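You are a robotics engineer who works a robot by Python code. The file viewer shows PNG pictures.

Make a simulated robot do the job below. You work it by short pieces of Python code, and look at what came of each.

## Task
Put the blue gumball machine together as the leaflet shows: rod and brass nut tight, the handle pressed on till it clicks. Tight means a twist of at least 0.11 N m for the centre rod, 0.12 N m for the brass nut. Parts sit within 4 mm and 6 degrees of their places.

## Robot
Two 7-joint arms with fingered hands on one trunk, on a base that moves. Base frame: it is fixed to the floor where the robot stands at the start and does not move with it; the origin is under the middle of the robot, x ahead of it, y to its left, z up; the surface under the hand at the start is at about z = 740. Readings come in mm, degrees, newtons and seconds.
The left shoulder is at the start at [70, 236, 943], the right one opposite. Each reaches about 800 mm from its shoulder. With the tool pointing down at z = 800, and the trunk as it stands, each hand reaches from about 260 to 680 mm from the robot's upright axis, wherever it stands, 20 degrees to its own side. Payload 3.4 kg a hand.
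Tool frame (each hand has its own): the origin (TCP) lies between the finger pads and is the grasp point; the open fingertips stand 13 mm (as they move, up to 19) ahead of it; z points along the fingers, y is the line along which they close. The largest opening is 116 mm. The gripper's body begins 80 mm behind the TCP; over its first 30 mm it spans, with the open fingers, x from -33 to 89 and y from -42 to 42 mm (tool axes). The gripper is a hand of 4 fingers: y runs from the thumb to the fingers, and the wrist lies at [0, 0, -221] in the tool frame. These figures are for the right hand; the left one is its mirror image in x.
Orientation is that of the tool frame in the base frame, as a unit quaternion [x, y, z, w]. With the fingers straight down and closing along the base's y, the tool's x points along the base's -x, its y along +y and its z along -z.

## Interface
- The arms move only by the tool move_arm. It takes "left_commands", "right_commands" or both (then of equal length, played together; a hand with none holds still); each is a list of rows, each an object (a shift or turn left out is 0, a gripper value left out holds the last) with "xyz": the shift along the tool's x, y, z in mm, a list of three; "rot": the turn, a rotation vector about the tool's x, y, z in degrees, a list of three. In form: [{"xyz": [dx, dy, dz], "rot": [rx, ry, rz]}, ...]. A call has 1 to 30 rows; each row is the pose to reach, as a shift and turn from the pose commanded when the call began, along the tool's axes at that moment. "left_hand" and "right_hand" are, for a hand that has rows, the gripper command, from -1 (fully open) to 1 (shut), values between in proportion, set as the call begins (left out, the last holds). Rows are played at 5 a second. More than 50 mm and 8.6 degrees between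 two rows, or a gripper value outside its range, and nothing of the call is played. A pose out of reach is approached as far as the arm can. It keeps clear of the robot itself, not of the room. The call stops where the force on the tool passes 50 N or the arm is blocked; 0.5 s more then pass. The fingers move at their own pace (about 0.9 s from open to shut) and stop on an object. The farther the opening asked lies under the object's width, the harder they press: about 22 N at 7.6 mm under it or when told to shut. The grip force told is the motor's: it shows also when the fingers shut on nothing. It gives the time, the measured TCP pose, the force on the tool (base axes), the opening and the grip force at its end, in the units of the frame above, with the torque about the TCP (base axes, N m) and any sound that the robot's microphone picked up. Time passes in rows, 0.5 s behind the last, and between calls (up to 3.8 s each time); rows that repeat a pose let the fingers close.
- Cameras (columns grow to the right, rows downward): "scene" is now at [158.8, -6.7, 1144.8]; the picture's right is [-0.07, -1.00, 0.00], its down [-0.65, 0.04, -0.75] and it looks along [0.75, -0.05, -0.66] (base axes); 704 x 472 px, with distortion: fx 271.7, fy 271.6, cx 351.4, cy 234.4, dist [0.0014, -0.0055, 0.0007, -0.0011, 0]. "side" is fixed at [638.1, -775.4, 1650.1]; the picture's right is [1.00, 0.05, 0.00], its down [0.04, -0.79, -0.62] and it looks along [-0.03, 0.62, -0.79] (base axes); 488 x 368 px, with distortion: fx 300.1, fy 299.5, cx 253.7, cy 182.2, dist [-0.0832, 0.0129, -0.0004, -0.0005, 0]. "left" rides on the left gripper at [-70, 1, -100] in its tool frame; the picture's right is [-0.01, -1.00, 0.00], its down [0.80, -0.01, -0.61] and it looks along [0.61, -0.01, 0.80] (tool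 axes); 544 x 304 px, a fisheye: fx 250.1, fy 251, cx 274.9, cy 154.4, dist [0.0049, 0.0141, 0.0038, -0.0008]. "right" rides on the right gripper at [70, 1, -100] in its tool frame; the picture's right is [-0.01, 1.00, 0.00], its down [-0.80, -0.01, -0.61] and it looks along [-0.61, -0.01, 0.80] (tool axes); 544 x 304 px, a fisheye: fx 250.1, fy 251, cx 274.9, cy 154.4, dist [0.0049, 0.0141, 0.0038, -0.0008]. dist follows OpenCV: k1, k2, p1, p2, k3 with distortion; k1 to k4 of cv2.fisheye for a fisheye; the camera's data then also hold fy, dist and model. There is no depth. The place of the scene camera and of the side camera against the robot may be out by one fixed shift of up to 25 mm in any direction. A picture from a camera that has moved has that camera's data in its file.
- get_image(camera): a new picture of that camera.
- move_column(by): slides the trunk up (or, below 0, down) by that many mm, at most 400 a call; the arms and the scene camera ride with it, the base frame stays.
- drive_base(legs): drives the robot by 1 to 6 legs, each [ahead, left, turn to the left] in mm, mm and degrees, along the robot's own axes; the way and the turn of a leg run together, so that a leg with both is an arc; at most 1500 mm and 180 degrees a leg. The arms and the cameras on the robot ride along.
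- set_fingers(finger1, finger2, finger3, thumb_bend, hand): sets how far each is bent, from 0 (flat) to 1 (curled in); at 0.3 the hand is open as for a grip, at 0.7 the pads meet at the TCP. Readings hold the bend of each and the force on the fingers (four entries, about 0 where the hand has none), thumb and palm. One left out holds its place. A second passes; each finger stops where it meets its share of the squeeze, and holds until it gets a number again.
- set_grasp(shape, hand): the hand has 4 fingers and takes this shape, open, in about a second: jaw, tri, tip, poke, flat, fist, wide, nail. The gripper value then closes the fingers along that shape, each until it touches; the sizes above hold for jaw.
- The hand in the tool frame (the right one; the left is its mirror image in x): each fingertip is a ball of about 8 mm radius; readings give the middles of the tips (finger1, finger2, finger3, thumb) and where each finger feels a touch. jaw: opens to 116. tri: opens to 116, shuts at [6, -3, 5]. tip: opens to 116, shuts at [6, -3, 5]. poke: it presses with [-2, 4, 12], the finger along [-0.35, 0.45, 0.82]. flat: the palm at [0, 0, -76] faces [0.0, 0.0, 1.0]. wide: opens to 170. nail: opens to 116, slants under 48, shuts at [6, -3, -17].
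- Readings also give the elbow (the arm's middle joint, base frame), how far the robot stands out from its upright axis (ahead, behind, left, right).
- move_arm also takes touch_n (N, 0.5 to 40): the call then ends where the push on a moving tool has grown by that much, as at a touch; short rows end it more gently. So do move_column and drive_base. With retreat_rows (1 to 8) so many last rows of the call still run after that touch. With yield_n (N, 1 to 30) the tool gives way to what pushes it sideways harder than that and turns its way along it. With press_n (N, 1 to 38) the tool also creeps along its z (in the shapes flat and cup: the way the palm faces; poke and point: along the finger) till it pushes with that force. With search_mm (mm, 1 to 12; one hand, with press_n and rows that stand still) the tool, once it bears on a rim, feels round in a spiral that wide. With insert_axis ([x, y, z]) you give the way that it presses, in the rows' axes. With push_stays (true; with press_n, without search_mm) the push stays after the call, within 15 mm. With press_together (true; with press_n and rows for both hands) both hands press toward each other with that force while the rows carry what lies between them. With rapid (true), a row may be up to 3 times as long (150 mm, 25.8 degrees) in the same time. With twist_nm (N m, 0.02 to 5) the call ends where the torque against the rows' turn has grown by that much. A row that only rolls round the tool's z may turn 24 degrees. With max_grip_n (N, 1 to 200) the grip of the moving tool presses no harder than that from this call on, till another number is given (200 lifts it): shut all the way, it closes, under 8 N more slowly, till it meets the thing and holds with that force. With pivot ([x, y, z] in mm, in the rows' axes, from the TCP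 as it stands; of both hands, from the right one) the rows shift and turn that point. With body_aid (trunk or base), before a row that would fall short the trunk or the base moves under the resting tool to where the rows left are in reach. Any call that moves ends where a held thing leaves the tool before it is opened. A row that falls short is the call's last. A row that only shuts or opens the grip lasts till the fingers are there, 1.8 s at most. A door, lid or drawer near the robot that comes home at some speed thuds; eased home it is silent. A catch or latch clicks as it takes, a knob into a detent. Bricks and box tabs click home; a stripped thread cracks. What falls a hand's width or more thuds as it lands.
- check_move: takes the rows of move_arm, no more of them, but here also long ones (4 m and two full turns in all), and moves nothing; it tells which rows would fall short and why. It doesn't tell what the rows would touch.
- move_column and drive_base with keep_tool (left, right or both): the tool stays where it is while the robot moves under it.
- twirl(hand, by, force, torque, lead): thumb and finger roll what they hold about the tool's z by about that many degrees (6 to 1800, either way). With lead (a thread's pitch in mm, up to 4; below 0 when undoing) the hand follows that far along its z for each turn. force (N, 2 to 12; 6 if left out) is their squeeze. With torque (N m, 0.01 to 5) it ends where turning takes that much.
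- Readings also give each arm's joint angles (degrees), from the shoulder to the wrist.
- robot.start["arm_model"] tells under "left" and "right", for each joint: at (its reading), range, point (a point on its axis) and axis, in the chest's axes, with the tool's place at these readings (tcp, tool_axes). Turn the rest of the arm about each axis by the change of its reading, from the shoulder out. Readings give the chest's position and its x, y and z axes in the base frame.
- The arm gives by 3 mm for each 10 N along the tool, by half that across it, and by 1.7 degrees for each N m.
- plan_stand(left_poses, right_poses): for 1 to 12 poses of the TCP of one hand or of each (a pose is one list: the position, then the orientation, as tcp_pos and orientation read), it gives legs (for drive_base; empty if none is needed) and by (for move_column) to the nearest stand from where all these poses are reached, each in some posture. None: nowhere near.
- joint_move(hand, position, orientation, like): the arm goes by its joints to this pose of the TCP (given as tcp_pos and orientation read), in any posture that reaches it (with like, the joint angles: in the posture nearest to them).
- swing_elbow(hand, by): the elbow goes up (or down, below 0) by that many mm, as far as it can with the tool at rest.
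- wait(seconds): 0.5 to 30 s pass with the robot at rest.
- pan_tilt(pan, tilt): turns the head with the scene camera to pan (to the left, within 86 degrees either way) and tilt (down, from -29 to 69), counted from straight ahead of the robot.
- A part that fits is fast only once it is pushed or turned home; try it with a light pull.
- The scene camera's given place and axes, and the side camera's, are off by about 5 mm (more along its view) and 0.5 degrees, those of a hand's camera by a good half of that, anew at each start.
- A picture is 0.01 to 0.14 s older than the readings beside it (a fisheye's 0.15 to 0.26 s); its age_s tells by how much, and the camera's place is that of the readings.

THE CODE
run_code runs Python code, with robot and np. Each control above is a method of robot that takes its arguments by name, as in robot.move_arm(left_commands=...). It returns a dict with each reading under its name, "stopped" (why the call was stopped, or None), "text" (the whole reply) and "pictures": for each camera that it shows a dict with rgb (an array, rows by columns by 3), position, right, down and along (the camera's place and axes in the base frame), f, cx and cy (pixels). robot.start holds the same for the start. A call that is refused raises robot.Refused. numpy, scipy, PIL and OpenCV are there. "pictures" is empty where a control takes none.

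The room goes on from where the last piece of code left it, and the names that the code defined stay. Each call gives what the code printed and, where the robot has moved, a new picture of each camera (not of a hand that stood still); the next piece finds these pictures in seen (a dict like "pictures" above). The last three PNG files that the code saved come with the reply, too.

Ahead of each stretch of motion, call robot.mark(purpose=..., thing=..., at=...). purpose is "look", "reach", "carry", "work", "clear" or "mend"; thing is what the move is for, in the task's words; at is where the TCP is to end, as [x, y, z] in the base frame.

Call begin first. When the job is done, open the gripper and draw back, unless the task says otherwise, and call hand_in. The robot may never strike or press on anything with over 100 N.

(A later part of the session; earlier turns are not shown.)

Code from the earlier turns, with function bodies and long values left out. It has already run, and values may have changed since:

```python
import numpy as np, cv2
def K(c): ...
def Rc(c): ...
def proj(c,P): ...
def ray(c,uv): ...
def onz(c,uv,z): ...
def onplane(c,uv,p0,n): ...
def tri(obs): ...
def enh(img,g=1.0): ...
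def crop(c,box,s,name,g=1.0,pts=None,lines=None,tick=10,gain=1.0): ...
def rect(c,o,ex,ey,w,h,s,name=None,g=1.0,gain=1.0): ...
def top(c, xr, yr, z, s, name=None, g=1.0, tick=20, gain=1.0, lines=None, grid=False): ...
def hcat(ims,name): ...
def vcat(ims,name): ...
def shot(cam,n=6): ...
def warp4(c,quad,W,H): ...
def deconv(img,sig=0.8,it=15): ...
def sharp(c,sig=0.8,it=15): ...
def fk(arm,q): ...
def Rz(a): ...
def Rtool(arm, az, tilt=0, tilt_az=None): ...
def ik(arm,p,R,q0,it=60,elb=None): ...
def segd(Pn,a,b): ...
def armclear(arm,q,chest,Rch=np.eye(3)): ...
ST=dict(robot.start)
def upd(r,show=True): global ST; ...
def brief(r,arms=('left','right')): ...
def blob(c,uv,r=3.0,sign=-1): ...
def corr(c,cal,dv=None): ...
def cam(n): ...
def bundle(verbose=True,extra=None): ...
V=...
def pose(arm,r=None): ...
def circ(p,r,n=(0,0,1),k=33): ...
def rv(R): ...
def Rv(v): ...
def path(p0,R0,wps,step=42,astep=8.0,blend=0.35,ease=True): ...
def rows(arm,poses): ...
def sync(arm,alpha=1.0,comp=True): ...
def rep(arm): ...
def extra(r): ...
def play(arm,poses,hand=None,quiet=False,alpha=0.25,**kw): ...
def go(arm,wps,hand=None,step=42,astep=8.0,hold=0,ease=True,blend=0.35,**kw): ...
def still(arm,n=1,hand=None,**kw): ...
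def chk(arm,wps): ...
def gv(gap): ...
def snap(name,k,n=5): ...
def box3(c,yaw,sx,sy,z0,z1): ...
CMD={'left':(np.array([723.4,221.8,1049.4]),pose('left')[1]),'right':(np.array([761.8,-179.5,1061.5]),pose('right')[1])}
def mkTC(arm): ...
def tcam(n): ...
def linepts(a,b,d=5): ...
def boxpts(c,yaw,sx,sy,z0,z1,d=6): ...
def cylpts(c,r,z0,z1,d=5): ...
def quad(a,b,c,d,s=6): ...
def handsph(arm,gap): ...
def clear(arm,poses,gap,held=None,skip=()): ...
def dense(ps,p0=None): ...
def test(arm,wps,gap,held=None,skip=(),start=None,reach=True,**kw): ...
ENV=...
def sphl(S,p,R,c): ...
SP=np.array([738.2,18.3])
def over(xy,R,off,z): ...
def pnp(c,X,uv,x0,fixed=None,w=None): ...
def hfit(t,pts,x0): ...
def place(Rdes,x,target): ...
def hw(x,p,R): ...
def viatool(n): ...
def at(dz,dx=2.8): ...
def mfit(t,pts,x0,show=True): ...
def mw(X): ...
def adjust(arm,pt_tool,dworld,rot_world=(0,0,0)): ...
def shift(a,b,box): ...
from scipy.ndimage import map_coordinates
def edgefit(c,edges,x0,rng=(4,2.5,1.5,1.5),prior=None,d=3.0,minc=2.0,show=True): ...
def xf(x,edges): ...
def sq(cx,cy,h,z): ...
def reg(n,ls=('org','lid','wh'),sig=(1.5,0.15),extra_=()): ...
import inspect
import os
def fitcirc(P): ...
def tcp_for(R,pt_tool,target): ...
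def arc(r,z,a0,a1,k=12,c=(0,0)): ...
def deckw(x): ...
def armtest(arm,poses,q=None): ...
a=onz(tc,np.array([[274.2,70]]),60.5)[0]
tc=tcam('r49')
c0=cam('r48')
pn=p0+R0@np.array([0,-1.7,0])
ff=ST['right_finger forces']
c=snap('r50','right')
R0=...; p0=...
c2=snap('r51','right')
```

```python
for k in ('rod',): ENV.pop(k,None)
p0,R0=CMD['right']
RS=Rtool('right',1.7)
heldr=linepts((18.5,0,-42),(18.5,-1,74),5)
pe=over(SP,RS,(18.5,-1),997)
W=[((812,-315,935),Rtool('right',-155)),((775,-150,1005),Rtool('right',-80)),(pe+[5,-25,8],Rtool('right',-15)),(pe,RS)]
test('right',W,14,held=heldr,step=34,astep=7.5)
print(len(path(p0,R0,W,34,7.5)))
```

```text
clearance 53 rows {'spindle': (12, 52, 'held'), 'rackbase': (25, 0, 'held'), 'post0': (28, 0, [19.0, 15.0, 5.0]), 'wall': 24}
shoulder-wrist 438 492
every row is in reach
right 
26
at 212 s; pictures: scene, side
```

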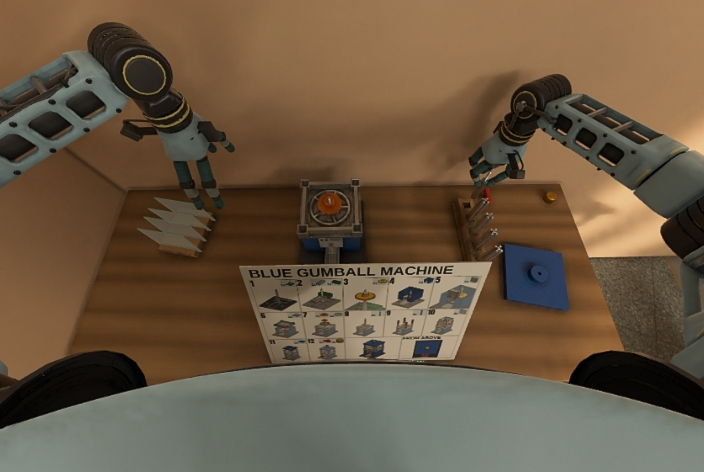

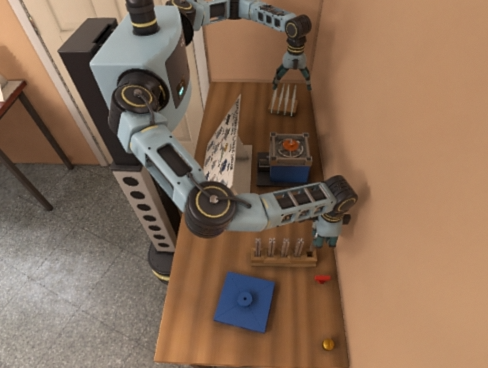

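```python
RS=Rtool('right',-10)
pe=over(SP,RS,(18.5,-1),997)
W=[((812,-315,935),Rtool('right',-157)),((775,-150,1005),Rtool('right',-87)),(pe+[5,-25,8],Rtool('right',-25)),(pe,RS)]
r=go('right',W,step=34,astep=7.5,hold=2)
c=snap('r52','right');cl=snap('l38','left');cs=snap('s14','scene')
us=proj(cs,[SP[0],SP[1],930])[0]
hcat([crop(c,(202,10,342,190),5,None,g=0.7),crop(cl,(232,200,302,295),9.5,None,g=0.7),crop(cs,(int(us[0])-25,int(us[1])-35,int(us[0])+25,int(us[1])+30),13,None,g=0.7)],'a.png')
```

```text
right t 217.0 tcp [718.   21.1 997.9] err [-1.8  0.6  0.9] rot [-0.2  0.2  0.1] F [-0.3, -0.8, -0.8] T [-0.01, 0.03, 0.01] gap 6.1 grip 11.7 ff [10.6, 0.0, 0.1, 0.0, 10.7, 0.1]
    j [80, 5, -85, 84, -100, 93, -2] elbow [624, -270, 1212] chest z 1255.5 tips [[18.9, 13.8, 4.1], [-19.1, 4.0, 3.0], [-19.0, -5.2, 3.2], [17.7, -11.8, 5.0]]
  > left_mean force: [0.11, -0.45, -0.11]
  > right_mean force: [-0.47, 0.11, -1.7]
  > right_touch: [[17.4, 8.5, 3.5], -, -, [17.3, -7.4, 4.9]]
  > right joints allow a turn about the tool's z of: [180.0, -170.0]
at 217 s; pictures: scene, right, side
```

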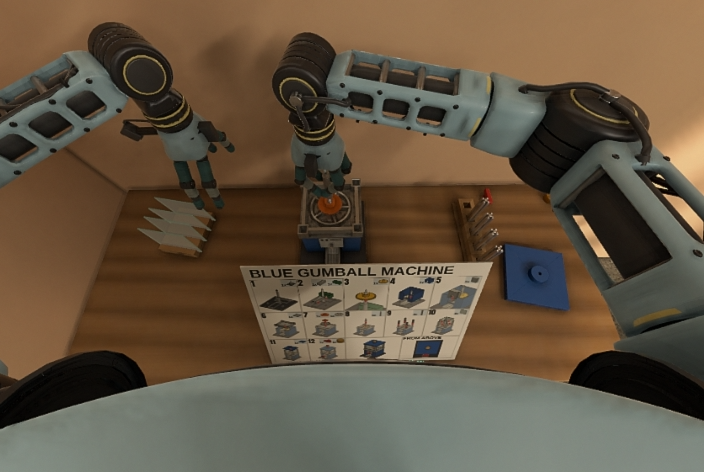

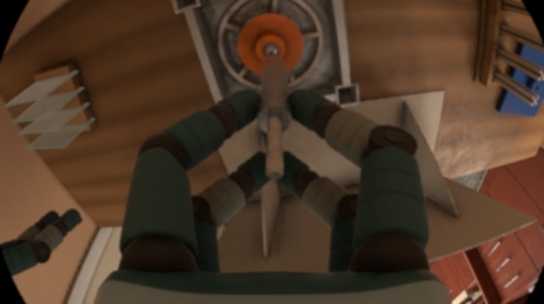

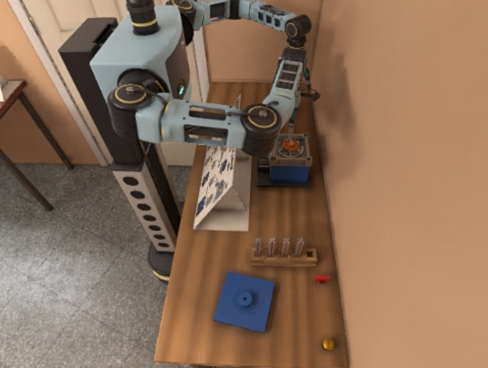

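View a.png

```text
The path a.png is not an absolute path, it should start with `/`. Maybe you meant /a.png?
```

```python
hcat([crop(c,(222,10,322,190),5,None,g=0.7),crop(cl,(232,200,302,295),9.5,None,g=0.7)],'b.png')
crop(cs,(int(us[0])-25,int(us[1])-35,int(us[0])+25,int(us[1])+30),13,'c.png',g=0.7)
print(os.getcwd())
```

```text
/workdir/runs/start0
at 217 s; pictures: b.png, c.png
```

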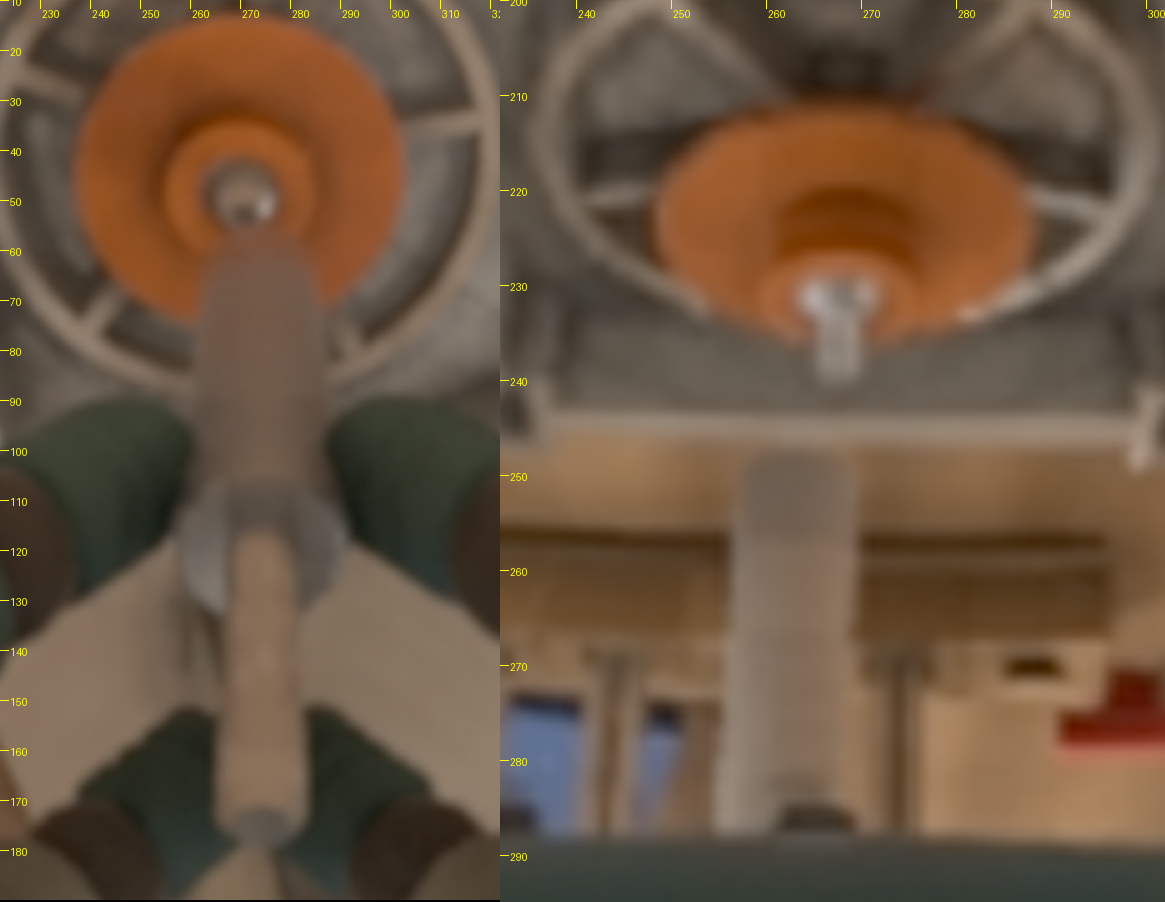

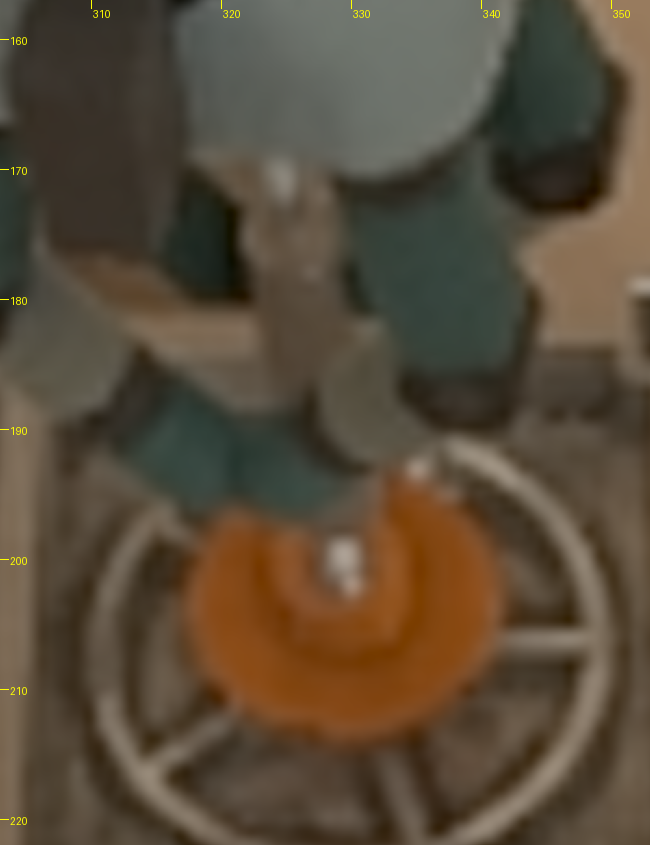

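```python
def edges_row(c,v,ua,ub,r=2.0,dv=1):
    img=np.float32(c['rgb']);out=[]
    for u0 in (ua,ub):
        s=np.arange(u0-r-.5,u0+r+.51,.1)
        pr=np.mean([np.stack([map_coordinates(img[...,k],[np.full_like(s,v+o),s],order=3) for k in range(3)],-1) for o in np.arange(-dv,dv+.1)],0)
        g=np.linalg.norm(pr[10:]-pr[:-10],axis=1);sc=s[5:-5];j=g.argmax();w=np.clip(g-0.7*g.max(),0,None)*(abs(sc-sc[j])<1.5)
        out.append((w*sc).sum()/w.sum())
    return out
for v,ua,ub in ((236,265,270),(238,265,270),(252,257,269.3),(255,257,269.3),(259,256.5,269.3),(263,256,269.2),(270,255.5,269),(276,255,268.8),(282,254.5,268.5)):
    e=edges_row(cl,v,ua,ub,1.5);m=np.mean(e);X=onplane(cl,np.array([[m,v],[e[0],v],[e[1],v]]),[738,18.3,0],[0,1,0]);print(v,np.round(e,2),X[0].round(1),round(X[2,0]-X[1,0],1))
tc=tcam('r52');p,R=pose('right')
for v,ua,ub in ((66,262.5,285),(72,262,285.5),(80,261,286.5),(86,260.5,287),(120,257,291.5),(140,267.5,281.5),(168,265.5,283.5)):
    e=edges_row(tc,v,ua,ub,2);m=np.mean(e);X=onplane(tc,np.array([[m,v],[e[0],v],[e[1],v]]),[17.5,0,0],[1,0,0]);print(v,np.round(e,2),X[0].round(1),round(X[2,1]-X[1,1],1))
x3=edgefit(tc,[arc(28,11.5,-150,150,30),arc(11.8,0,-130,130,20),arc(6.3,0,-120,120,14)],[21,-2,101,0,0,0],prior=[9,9,9,.01,.01,.01],d=1.2)
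print(p+R@x3[:3])
```

```text
236 [265.39 269.76] [737.7  18.3 901.8] 6.0
238 [265.36 269.79] [737.8  18.3 905.1] 6.0
252 [256.56 269.73] [732.4  18.3 927.7] 17.2
255 [256.27 269.59] [732.3  18.3 932.3] 17.2
259 [256.38 269.56] [732.5  18.3 938.3] 16.9
263 [256.36 269.4 ] [732.6  18.3 944.3] 16.5
270 [255.5  269.77] [732.6  18.3 954.4] 17.7
276 [255.44 270.18] [733.1  18.3 962.8] 18.0
282 [254.56 267.31] [731.   18.3 971.2] 15.4
66 [262.29 285.14] [17.5  1.2 72.1] 16.2
72 [261.86 286.91] [17.5  1.6 58.6] 16.6
80 [260.28 287.04] [17.5  1.1 43.3] 16.2
86 [261.02 287.21] [17.5  1.3 33.5] 15.0
120 [255.18 293.37] [17.5  1.2 -6.1] 16.6
140 [267.18 281.8 ] [ 17.5   1.2 -21.5] 5.6
168 [265.09 283.47] [ 17.5   1.1 -37.9] 6.1
fit [ 23.77  -2.05 100.86   0.    -0.     0.  ] n 167 / 167 med err 0.24
[741.33  18.67 896.94]
at 217 s; pictures: none, as the robot has not moved
```

```python
print(onz(tc,np.array([[270.7,51.5]]),88.5),onplane(cl,np.array([[263.2,247.3]]),[738,18.3+5,0],[0,1,0]))
p0,R0=CMD['right']
go('right',[(p0+[5.35,2.3,-10],R0)],step=6,ease=False,hold=1)
c=snap('r53','right');cl=snap('l39','left');tc=tcam('r53')
hcat([crop(c,(222,10,322,190),5,None,g=0.7),crop(cl,(232,200,302,295),9.5,None,g=0.7)],'b.png')
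for v,ua,ub in ((236,265,270),(238,265,270),(246,261,274),(250,261,274),(254,261,274),(259,260.5,274),(263,260,274)):
    e=edges_row(cl,v,ua,ub,1.5);m=np.mean(e);X=onplane(cl,np.array([[m,v],[e[0],v],[e[1],v]]),[738,18.3,0],[0,1,0]);print(v,np.round(e,2),X[0].round(1),round(X[2,0]-X[1,0],1))
for v,ua,ub in ((66,262.5,285),(72,262,285.5),(80,261,286.5),(140,267.5,281.5),(168,265.5,283.5)):
    e=edges_row(tc,v,ua,ub,2);m=np.mean(e);X=onplane(tc,np.array([[m,v],[e[0],v],[e[1],v]]),[18.9,0,0],[1,0,0]);print(v,np.round(e,2),X[0].round(1),round(X[2,1]-X[1,1],1))
x3=edgefit(tc,[arc(28,11.5,-145,145,30),arc(11.8,0,-110,110,20),arc(6.3,0,-60,60,14)],[19,1,91,0,0,0],prior=[9,9,9,.01,.01,.01],d=1.2)
```

```text
[[24.2 -1.  88.5]] [[732.35  23.3  923.44]]
right t 218.5 tcp [723.2  22.8 987.3] err [-1.5 -0.2  0.1] rot [-0.2 -0.2  0.1] F [-0.3, -0.5, -0.4] T [0.03, 0.02, 0.01] gap 6.1 grip 12.3 ff [10.5, 0.0, 0.0, 0.1, 10.6, 0.1]
    j [80, 5, -86, 82, -101, 91, -3] elbow [624, -267, 1208] chest z 1255.5 tips [[18.9, 13.8, 4.1], [-19.1, 4.0, 3.0], [-19.0, -5.2, 3.2], [17.7, -11.8, 5.0]]
  > right_touch: [[17.6, 9.0, 3.7], -, -, [18.1, -6.2, 4.7]]
  > right joints allow a turn about the tool's z of: [190.0, -170.0]
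236 [265.38 269.67] [737.7  18.3 901.7] 5.9
238 [265.28 269.72] [737.7  18.3 905. ] 6.1
246 [262.35 274.5 ] [739.2  18.3 917.9] 16.2
250 [262.17 274.69] [739.3  18.3 924.2] 16.5
254 [261.66 274.45] [738.9  18.3 930.4] 16.6
259 [261.45 274.51] [739.   18.3 938. ] 16.7
263 [261.19 274.49] [738.9  18.3 943.9] 16.9
66 [262.74 284.88] [18.9  1.2 67.6] 15.3
72 [261.68 286.19] [18.9  1.3 54.5] 15.8
80 [260.71 286.94] [18.9  1.2 39.6] 15.5
140 [266.54 281.73] [ 18.9   1.1 -23.6] 5.7
168 [265.   283.28] [ 18.9   1.  -39.6] 5.9
fit [16.89  1.01 91.87  0.   -0.    0.  ] n 148 / 148 med err 0.24
at 218 s; pictures: scene, right, side, b.png
```

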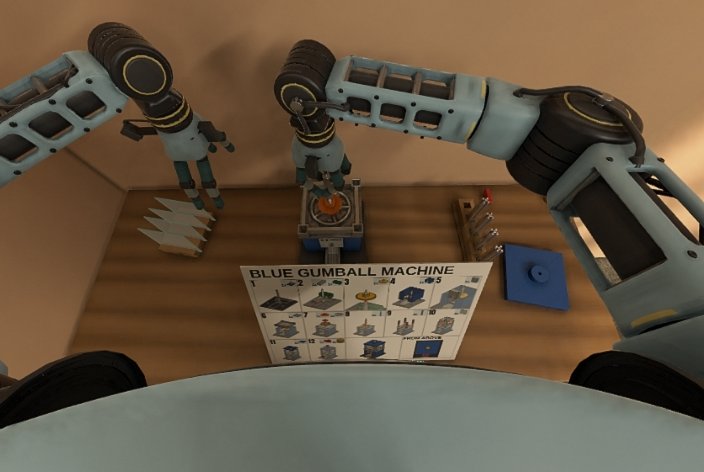

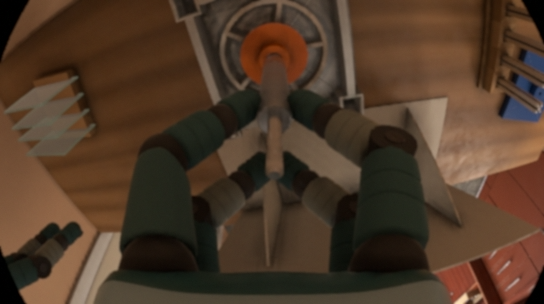

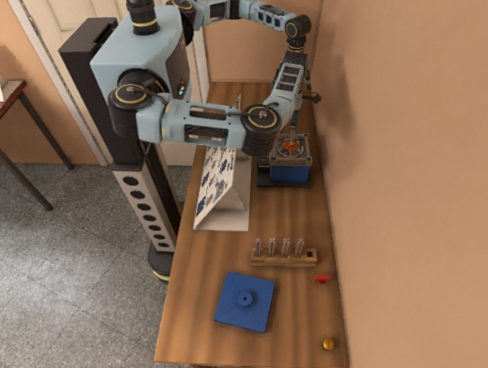

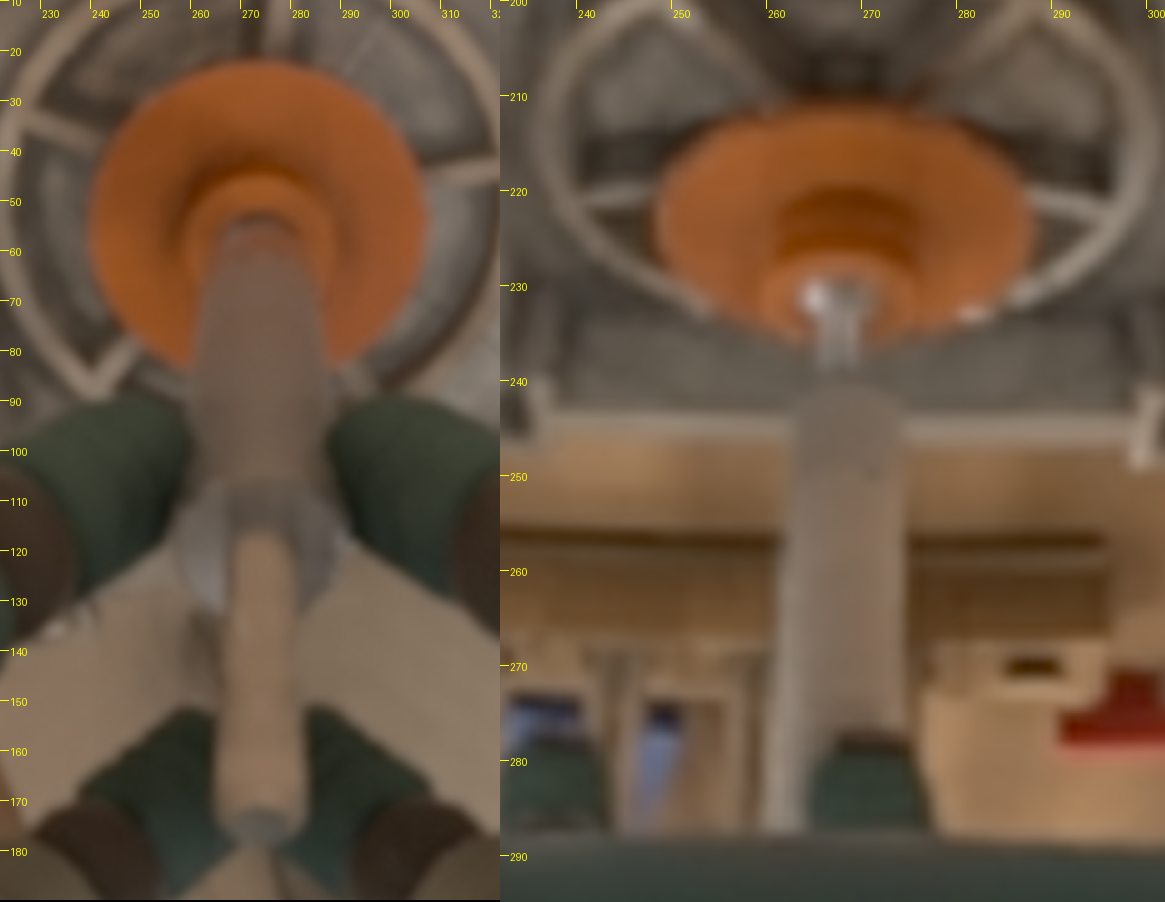

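```python
p0,R0=CMD['right']
go('right',[(p0+[-1.3,0.1,-1.5],R0)],ease=False,quiet=True)
r=go('right',[(p0+[-1.3,0.1,-17],R0)],step=2.5,ease=False,touch_n=3)
c=snap('r54','right');cl=snap('l40','left');tc=tcam('r54')
hcat([crop(c,(222,10,322,190),5,None,g=0.7),crop(cl,(232,200,302,295),9.5,None,g=0.7)],'b.png')
for v,ua,ub in ((244,261.5,274),(248,261,274),(252,261,274),(259,260.5,274),(263,260,274)):
    e=edges_row(cl,v,ua,ub,1.5);m=np.mean(e);X=onplane(cl,np.array([[m,v],[e[0],v],[e[1],v]]),[738,18.3,0],[0,1,0]);print(v,np.round(e,2),X[0].round(1),round(X[2,0]-X[1,0],1))
x3=edgefit(tc,[arc(28,11.5,-145,145,30),arc(11.8,0,-110,110,20)],[18,1,85,0,0,0],prior=[9,9,9,.01,.01,.01],d=1.2)
```

```text
> right_touch: [[18.1, 9.6, 4.0], -, -, [17.9, -7.7, 4.4]]
  > right joints allow a turn about the tool's z of: [190.0, -170.0]
right t 221.1 tcp [722.5  22.3 974.2] err [-0.5 -0.7  4. ] rot [-0.1 -0.1  0.1] F [0.1, 0.2, -0.7] T [0.05, 0.01, -0.01] gap 6.1 grip 12.0 ff [11.4, 0.0, 0.0, 0.0, 11.1, 0.1]
    j [78, 5, -87, 82, -102, 90, -3] elbow [623, -266, 1203] chest z 1255.5 tips [[18.9, 13.8, 4.1], [-19.1, 4.0, 3.0], [-19.0, -5.2, 3.2], [17.7, -11.8, 5.0]]
STOPPED: stopped in row 7 (right hand): the force on the tool changed by as much as was asked; the commanded pose now lies on the row's line, as far along as the tool got
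  > right_touch: [[19.3, 8.8, 4.0], -, -, [17.9, -6.4, 4.7]]
  > right joints allow a turn about the tool's z of: [180.0, -160.0]
244 [262.54 273.02] [738.2  18.3 914.8] 14.0
248 [260.53 273.44] [737.2  18.3 921.2] 17.1
252 [260.74 273.51] [737.5  18.3 927.4] 16.7
259 [260.84 273.32] [737.7  18.3 938.1] 16.0
263 [260.28 273.33] [737.5  18.3 944. ] 16.5
fit [16.97 -0.11 77.74  0.   -0.   -0.  ] n 133 / 135 med err 0.22
at 221 s; pictures: scene, right, side, b.png
```

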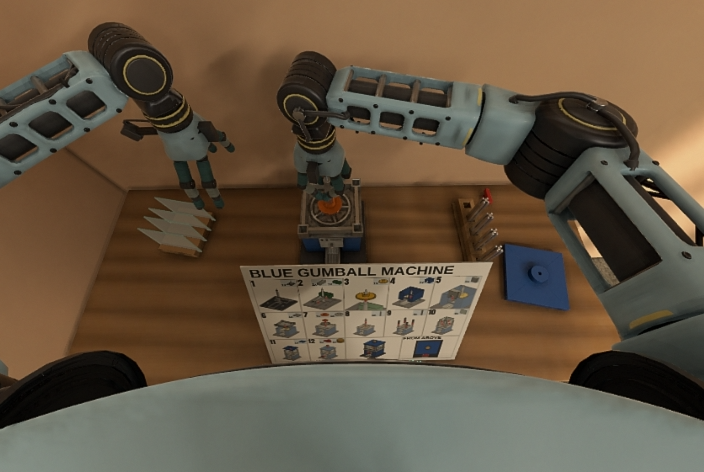

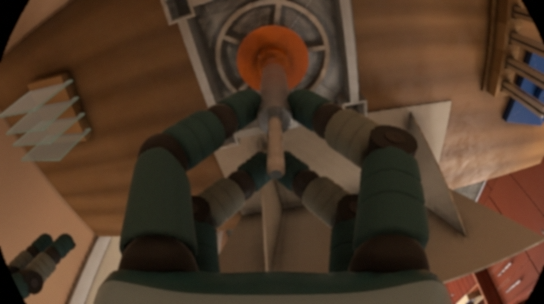

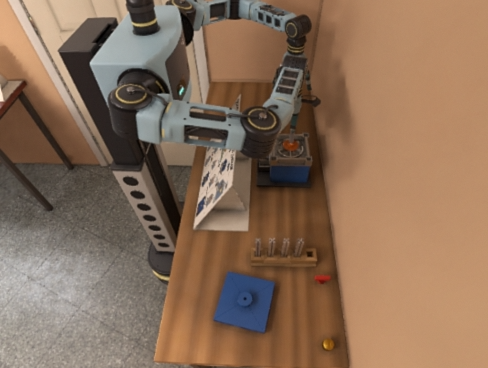

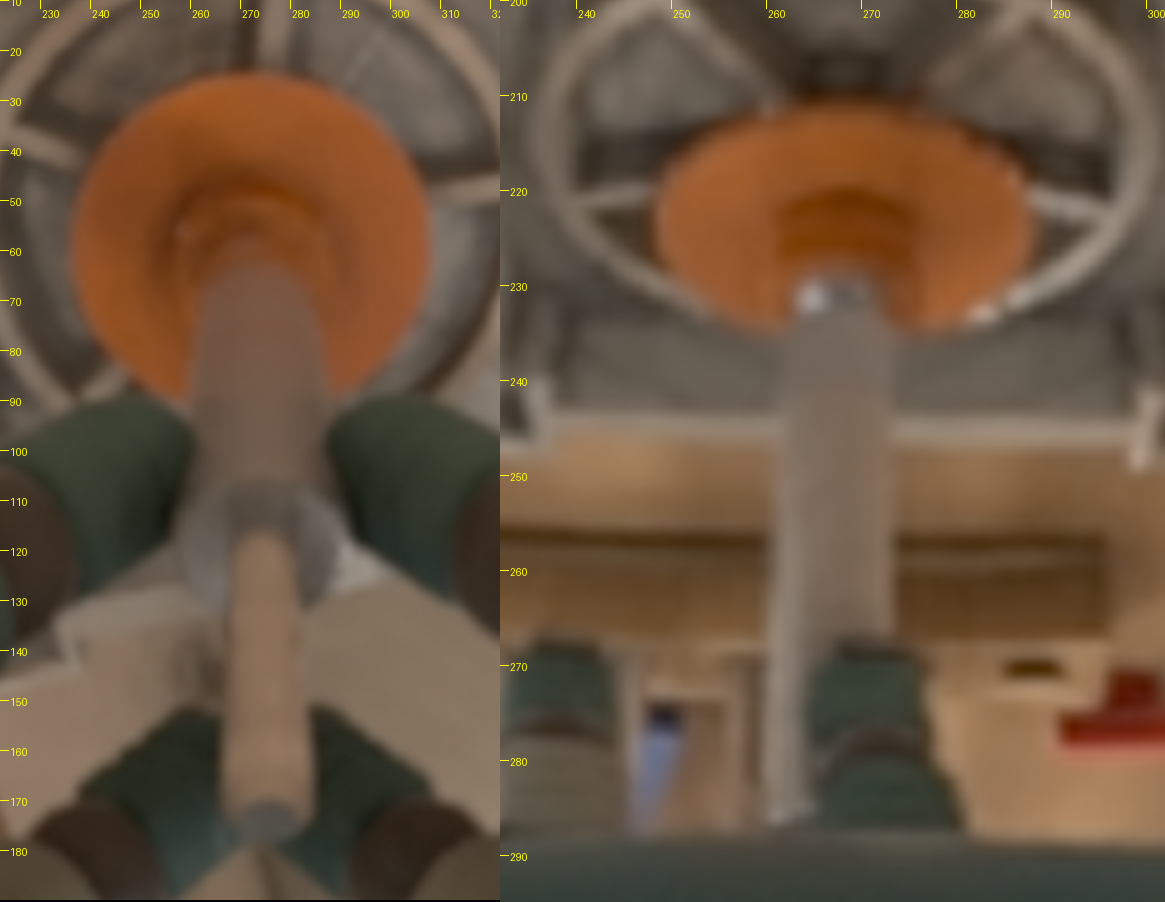

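```python
def angs(total,step):
    n=max(int(np.ceil(abs(total)/step+0.9)),2);w=np.ones(n);w[0]=0.55;w[-1]=0.55
    return list(np.cumsum(w)/w.sum()*total)
def axtorque(arm,piv,T=None,F=None):
    p,R=pose(arm);T=np.array(ST[arm+'_torque'] if T is None else T);F=np.array(ST[arm+'_ft_force'] if F is None else F)
    return (T-np.cross(R@np.array(piv)/1000,F))[2]
def turn(arm,piv,A,hand=None,dz=0,**kw):
    p0,R0=CMD[arm];piv=np.array(piv,float)
    rw=[{'xyz':[0,0,round(float(dz*a/A[-1]),2) if dz else 0],'rot':[0,0,round(float(a),2)]} for a in A]
    a={arm+'_commands':rw}
    if hand is not None:a[arm+'_hand']=hand
    j0=ST[arm+'_joint angles'][6]
    r=robot.move_arm(**a,pivot=[float(x) for x in piv],**kw);upd(r,False)
    R=R0@Rv([0,0,A[-1]]);CMD[arm]=(p0+R0@piv-R@piv+R0@[0,0,dz],R)
    rep(arm);extra(r)
    if r['stopped'] or 'press_n' in kw: sync(arm,1.0)
    p,R=pose(arm);print('pivot at',(p+R@piv).round(1),'j7 moved',round(ST[arm+'_joint angles'][6]-j0),'axis torque',round(axtorque(arm,piv),3))
    return r
def leftshift(n0,n1,boxes=((205,180,232,202),(304,182,330,203),(222,238,240,251),(297,239,316,252))):
    return [np.round(shift(V[n0][1],V[n1][1],b),2).tolist() for b in boxes]
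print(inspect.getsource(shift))
PV=[17.7,0.9,5]
robot.mark(purpose="work", thing="centre rod", at=[757.0,18.0,973.0])
r=turn('right',PV,angs(168,14),press_n=3,twist_nm=0.15)
c=snap('r55','right');cl=snap('l41','left')
hcat([crop(c,(222,10,322,190),5,None,g=0.7),crop(cl,(197,175,337,295),7.5,None,g=0.7)],'b.png')
```

```text
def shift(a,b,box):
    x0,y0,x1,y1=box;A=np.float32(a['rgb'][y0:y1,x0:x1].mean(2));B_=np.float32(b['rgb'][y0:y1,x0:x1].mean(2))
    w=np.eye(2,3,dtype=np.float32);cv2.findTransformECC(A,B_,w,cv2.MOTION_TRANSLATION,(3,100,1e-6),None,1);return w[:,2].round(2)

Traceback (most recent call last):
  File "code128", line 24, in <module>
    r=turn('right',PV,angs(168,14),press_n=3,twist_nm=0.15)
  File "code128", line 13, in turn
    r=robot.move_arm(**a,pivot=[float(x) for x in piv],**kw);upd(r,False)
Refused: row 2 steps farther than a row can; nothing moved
at 221 s; pictures: scene, side
```

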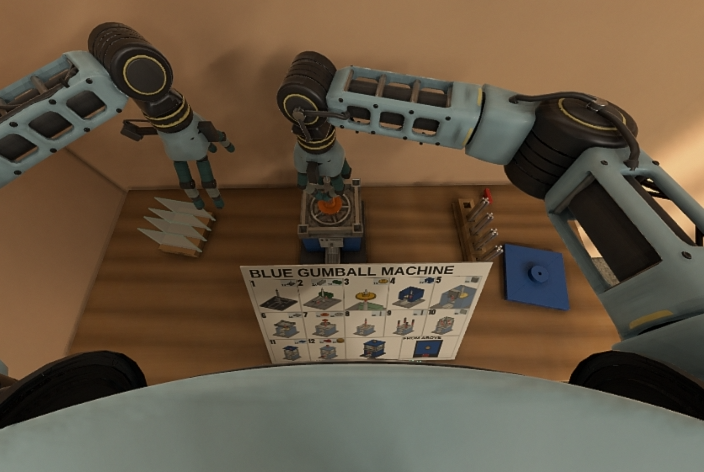

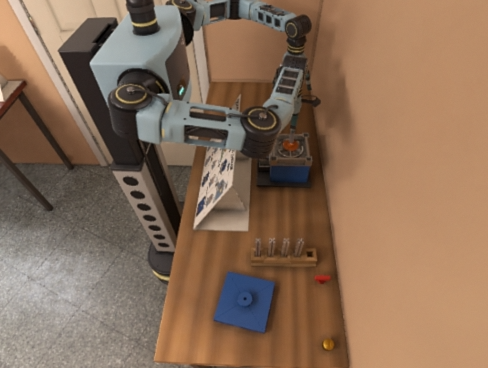

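```python
r=turn('right',PV,angs(170,8.4),press_n=3,twist_nm=0.15)
c=snap('r55','right');cl=snap('l41','left')
hcat([crop(c,(222,10,322,190),5,None,g=0.7),crop(cl,(197,175,337,295),7.5,None,g=0.7)],'b.png')
print(leftshift('l40','l41'))
```

```text
right t 226.0 tcp [756.2  17.8 972.4] err [-1.3  0.3 -1.9] rot [ 0.4  0.3 -0. ] F [-5.2, -0.5, 1.6] T [0.0, 0.04, 0.05] gap 6.1 grip 12.2 ff [12.0, 0.0, 0.0, 0.0, 12.1, 0.0]
    j [72, 2, -77, 72, -111, 96, 158] elbow [616, -252, 1176] chest z 1255.4 tips [[18.9, 13.8, 4.1], [-19.1, 4.0, 3.0], [-19.0, -5.2, 3.2], [18.5, -11.8, 5.3]]
  > right_touch: [[18.5, 9.0, 4.4], -, -, [18.1, -6.5, 4.7]]
  > right joints allow a turn about the tool's z of: [30.0, -330.0]
pivot at [738.5  18.7 967.5] j7 moved 161 axis torque 0.037
[[0.7400000095367432, -0.36000001430511475], [0.5400000214576721, -0.33000001311302185], [0.8100000023841858, -0.20000000298023224], [0.41999998688697815, -0.18000000715255737]]
at 226 s; pictures: scene, right, side, b.png
```

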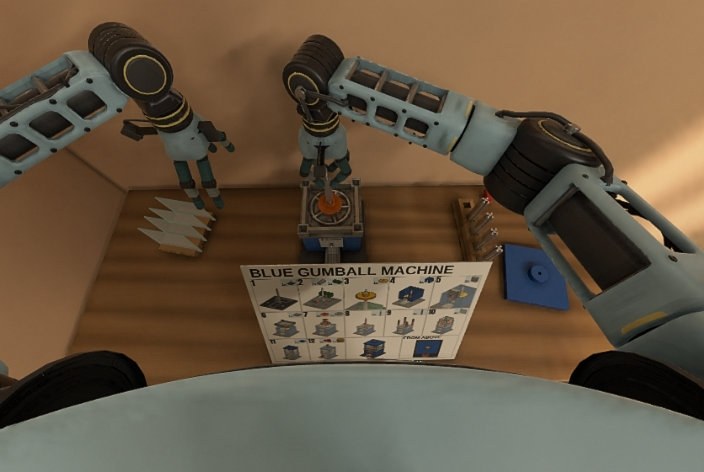

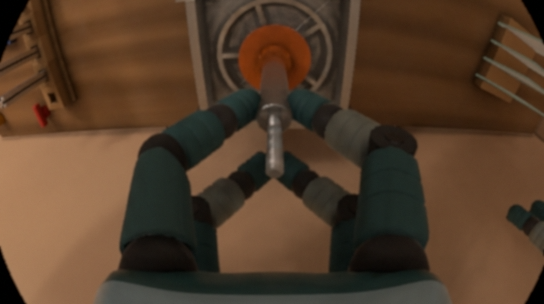

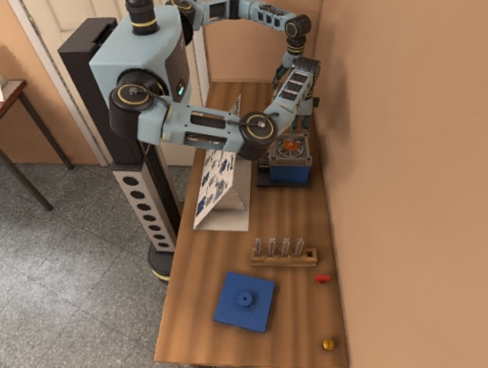

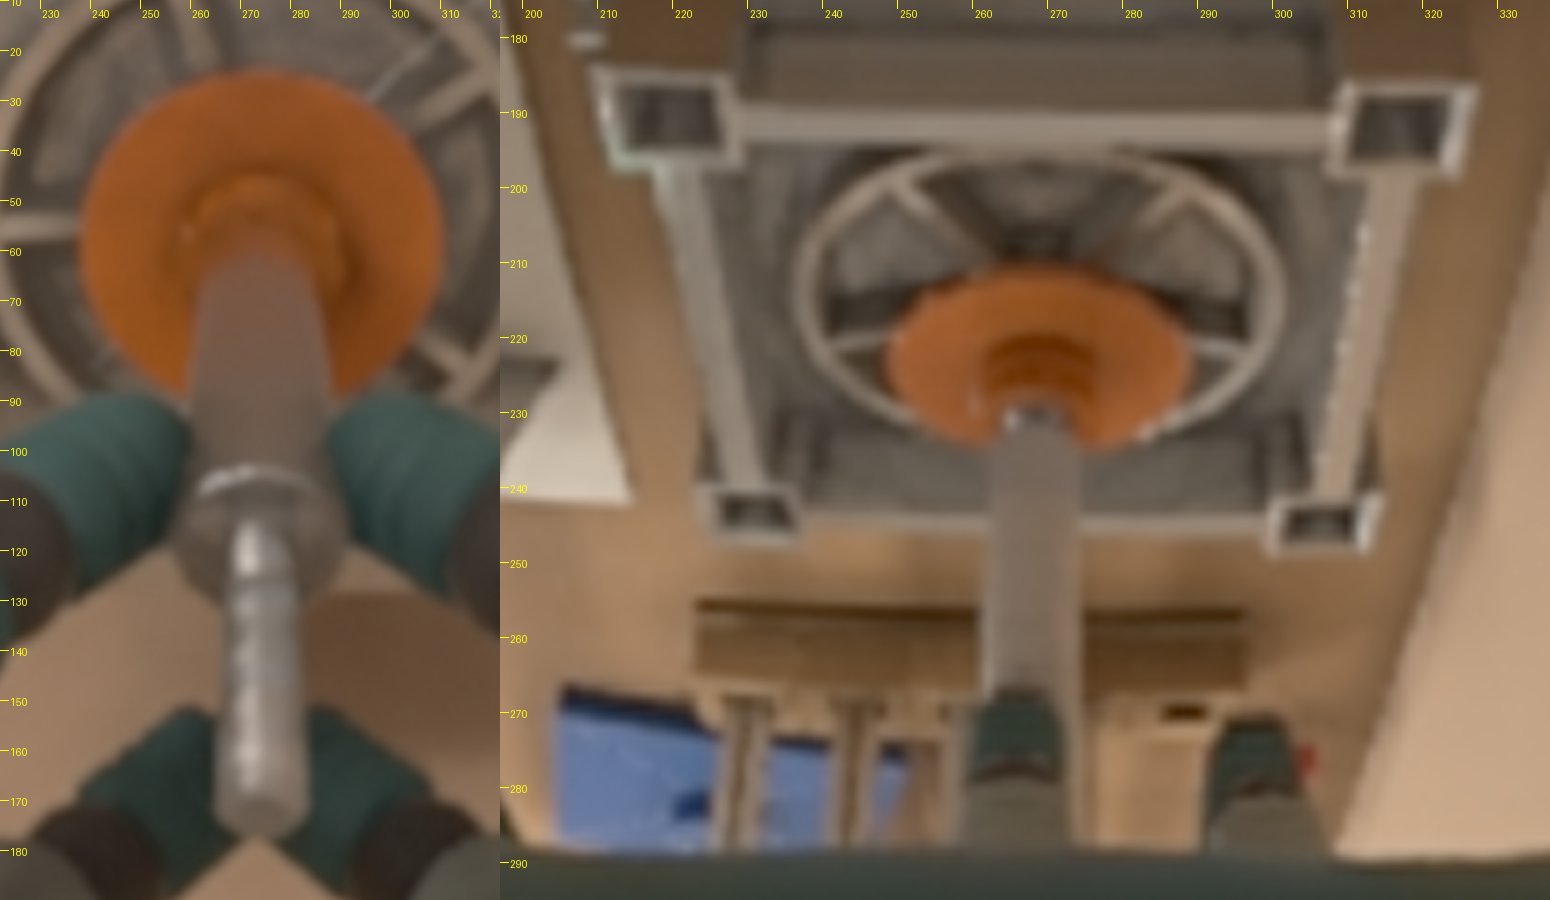

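```python
OF=[arc(28,11.5,-140,140,30)]
for n in ('r54','r55'):
    tc=tcam(n);x3=edgefit(tc,OF,[17,0.5,77,0,0,0],prior=[9,9,9,.01,.01,.01],d=1.2)
    xs=edgefit(tc,[arc(8,0,-100,100,20),arc(3,-34.5,120,240,8)],[18,1,-6,0,0,0],prior=[9,9,9,.01,.01,.01],d=.7,minc=1)
ims=[crop(cam(n),(252,218,284,250),16,None,g=0.7,tick=5) for n in ('l39','l40','l41')]
hcat(ims,'a.png')
rr=robot.get_image(camera='side');print([k for k in rr.keys()])
```

```text
fit [16.94 -0.15 77.92  0.   -0.    0.  ] n 87 / 87 med err 0.21
fit [16.22  0.68 -4.54 -0.   -0.   -0.  ] n 29 / 45 med err 0.49
fit [17.5   1.59 76.81 -0.    0.   -0.  ] n 87 / 87 med err 0.25
fit [17.45  1.06 -5.02 -0.   -0.    0.  ] n 44 / 45 med err 0.21
['stopped', 'text', 'taken', 'pictures']
at 226 s; pictures: a.png
```

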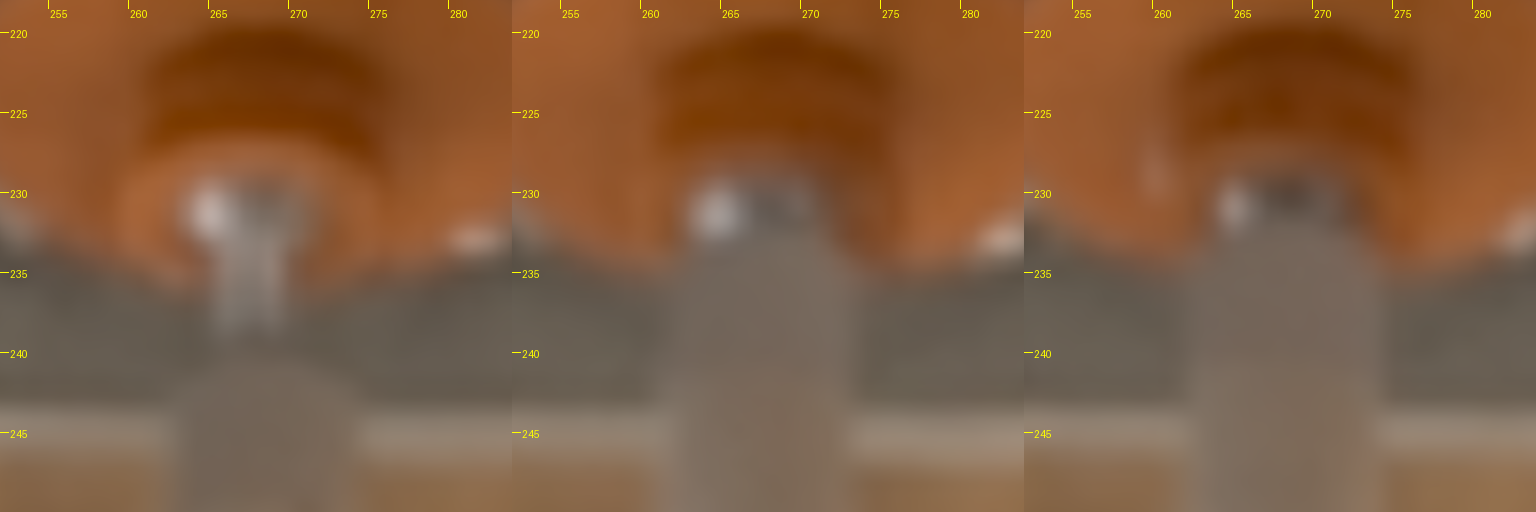

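```python
def rollback(arm,total,axis_w,off,gap=58,dz=0,nl=3):
    # pure roll about the TCP, the last rows bring the axis back to the tool point off
    p0,R0=CMD[arm];s=np.sign(total);last=8.2*nl
    A=[0,0]+[a for a in np.cumsum(np.ones(int(np.ceil((abs(total)-last-10)/23.5))))]
    n=len(A)-2;A=[0,s*10]+[s*(10+(abs(total)-last-10)*k/n) for k in range(1,n+1)]
    rw=[{'rot':[0,0,round(float(a),2)]} for a in A]
    Re=R0@Rv([0,0,total]);pe=over(axis_w,Re,off,p0[2]+dz);d=R0.T@(pe-p0)
    for k,f in zip(range(1,nl+1),np.linspace(0,1,nl+1)[1:]):
        rw.append({'xyz':[round(float(x),2) for x in d*f],'rot':[0,0,round(float(A[-1]+s*8.2*k),2)]})
    rw.append(rw[-1])
    return rw,(pe,Re)
p0,R0=CMD['right'];AXW=(p0+R0@np.array([16.8,1.1,0]))[:2];print(AXW)
rw,end=rollback('right',-320,AXW,(17.3,0.8))
print(len(rw),rw[-4:]);print(robot.check_move(right_commands=rw)['text'][:300])
```

```text
[740.18  18.94]
19 [{'xyz': [1.35, -3.54, -0.0], 'rot': [0, 0, -303.6]}, {'xyz': [2.71, -7.09, -0.0], 'rot': [0, 0, -311.8]}, {'xyz': [4.06, -10.63, -0.01], 'rot': [0, 0, -320.0]}, {'xyz': [4.06, -10.63, -0.01], 'rot': [0, 0, -320.0]}]
every row is in reach
right fingertips at the last pose, as now bent (base frame): [[748.0, 30.0, 967.0], [771.0, -1.0, 968.0], [765.0, -9.0, 968.0], [731.0, 10.0, 966.0]]
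at 226 s; pictures: scene, side
```

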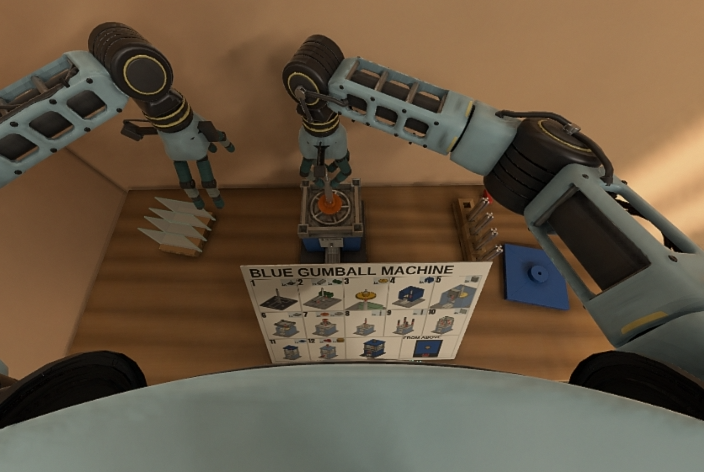

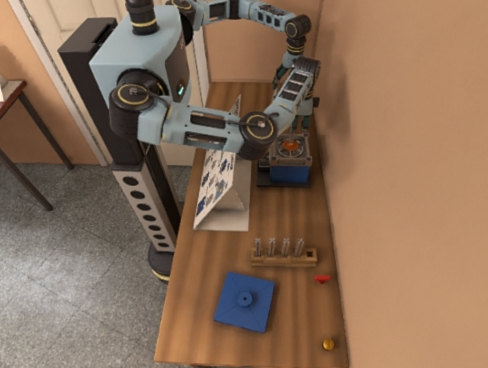

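```python
def dorows(arm,rw,end,hand=None,**kw):
    a={arm+'_commands':rw}
    if hand is not None:a[arm+'_hand']=hand
    r=robot.move_arm(**a,**kw);upd(r,False);CMD[arm]=end;rep(arm);extra(r)
    if r['stopped']:sync(arm,1.0)
    return r
r=dorows('right',[rw[0]]+rw,end,hand=gv(58))
c=snap('r56','right');cl=snap('l42','left');tc=tcam('r56')
x3=edgefit(tc,OF,[17,0.5,77,0,0,0],prior=[9,9,9,.01,.01,.01],d=1.2)
RE=[arc(8,0,-100,100,20),arc(3,-34.5,100,260,8)]
xs=edgefit(tc,RE,[17.3,.8,-5,0,0,0],prior=[9,9,9,.01,.01,.01],d=.7,minc=1)
hcat([crop(tc,(222,10,322,190),5,None,g=0.7,lines=xf(xs,RE)+xf(x3,OF)),crop(cl,(197,175,337,295),7.5,None,g=0.7)],'b.png')
print(leftshift('l40','l42'))
```

```text
right t 232.2 tcp [752.8   6.3 971.1] err [-0.1 -0.9 -0.8] rot [-0.2 -0.4  0. ] F [-0.4, 0.2, 0.3] T [0.03, -0.01, 0.02] gap 58.2 grip 0.0 ff [0.0, 0.1, 0.0, 0.1, 0.0, 0.0]
    j [84, 6, -94, 76, -95, 85, -159] elbow [629, -275, 1224] chest z 1255.4 tips [[19.0, 37.0, 5.2], [-19.5, 36.8, 5.1], [-18.5, -37.2, 4.3], [18.9, -37.1, 4.5]]
  > right joints allow a turn about the tool's z of: [350.0, -10.0]
fit [19.4  -0.89 74.72  0.   -0.    0.  ] n 87 / 87 med err 0.32
fit [15.95 -0.7  -3.18 -0.    0.   -0.  ] n 34 / 45 med err 0.23
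[[0.10000000149011612, -0.23999999463558197], [0.10999999940395355, -0.25], [0.4300000071525574, -0.09000000357627869], [0.15000000596046448, -0.17000000178813934]]
at 232 s; pictures: scene, right, side, b.png
```

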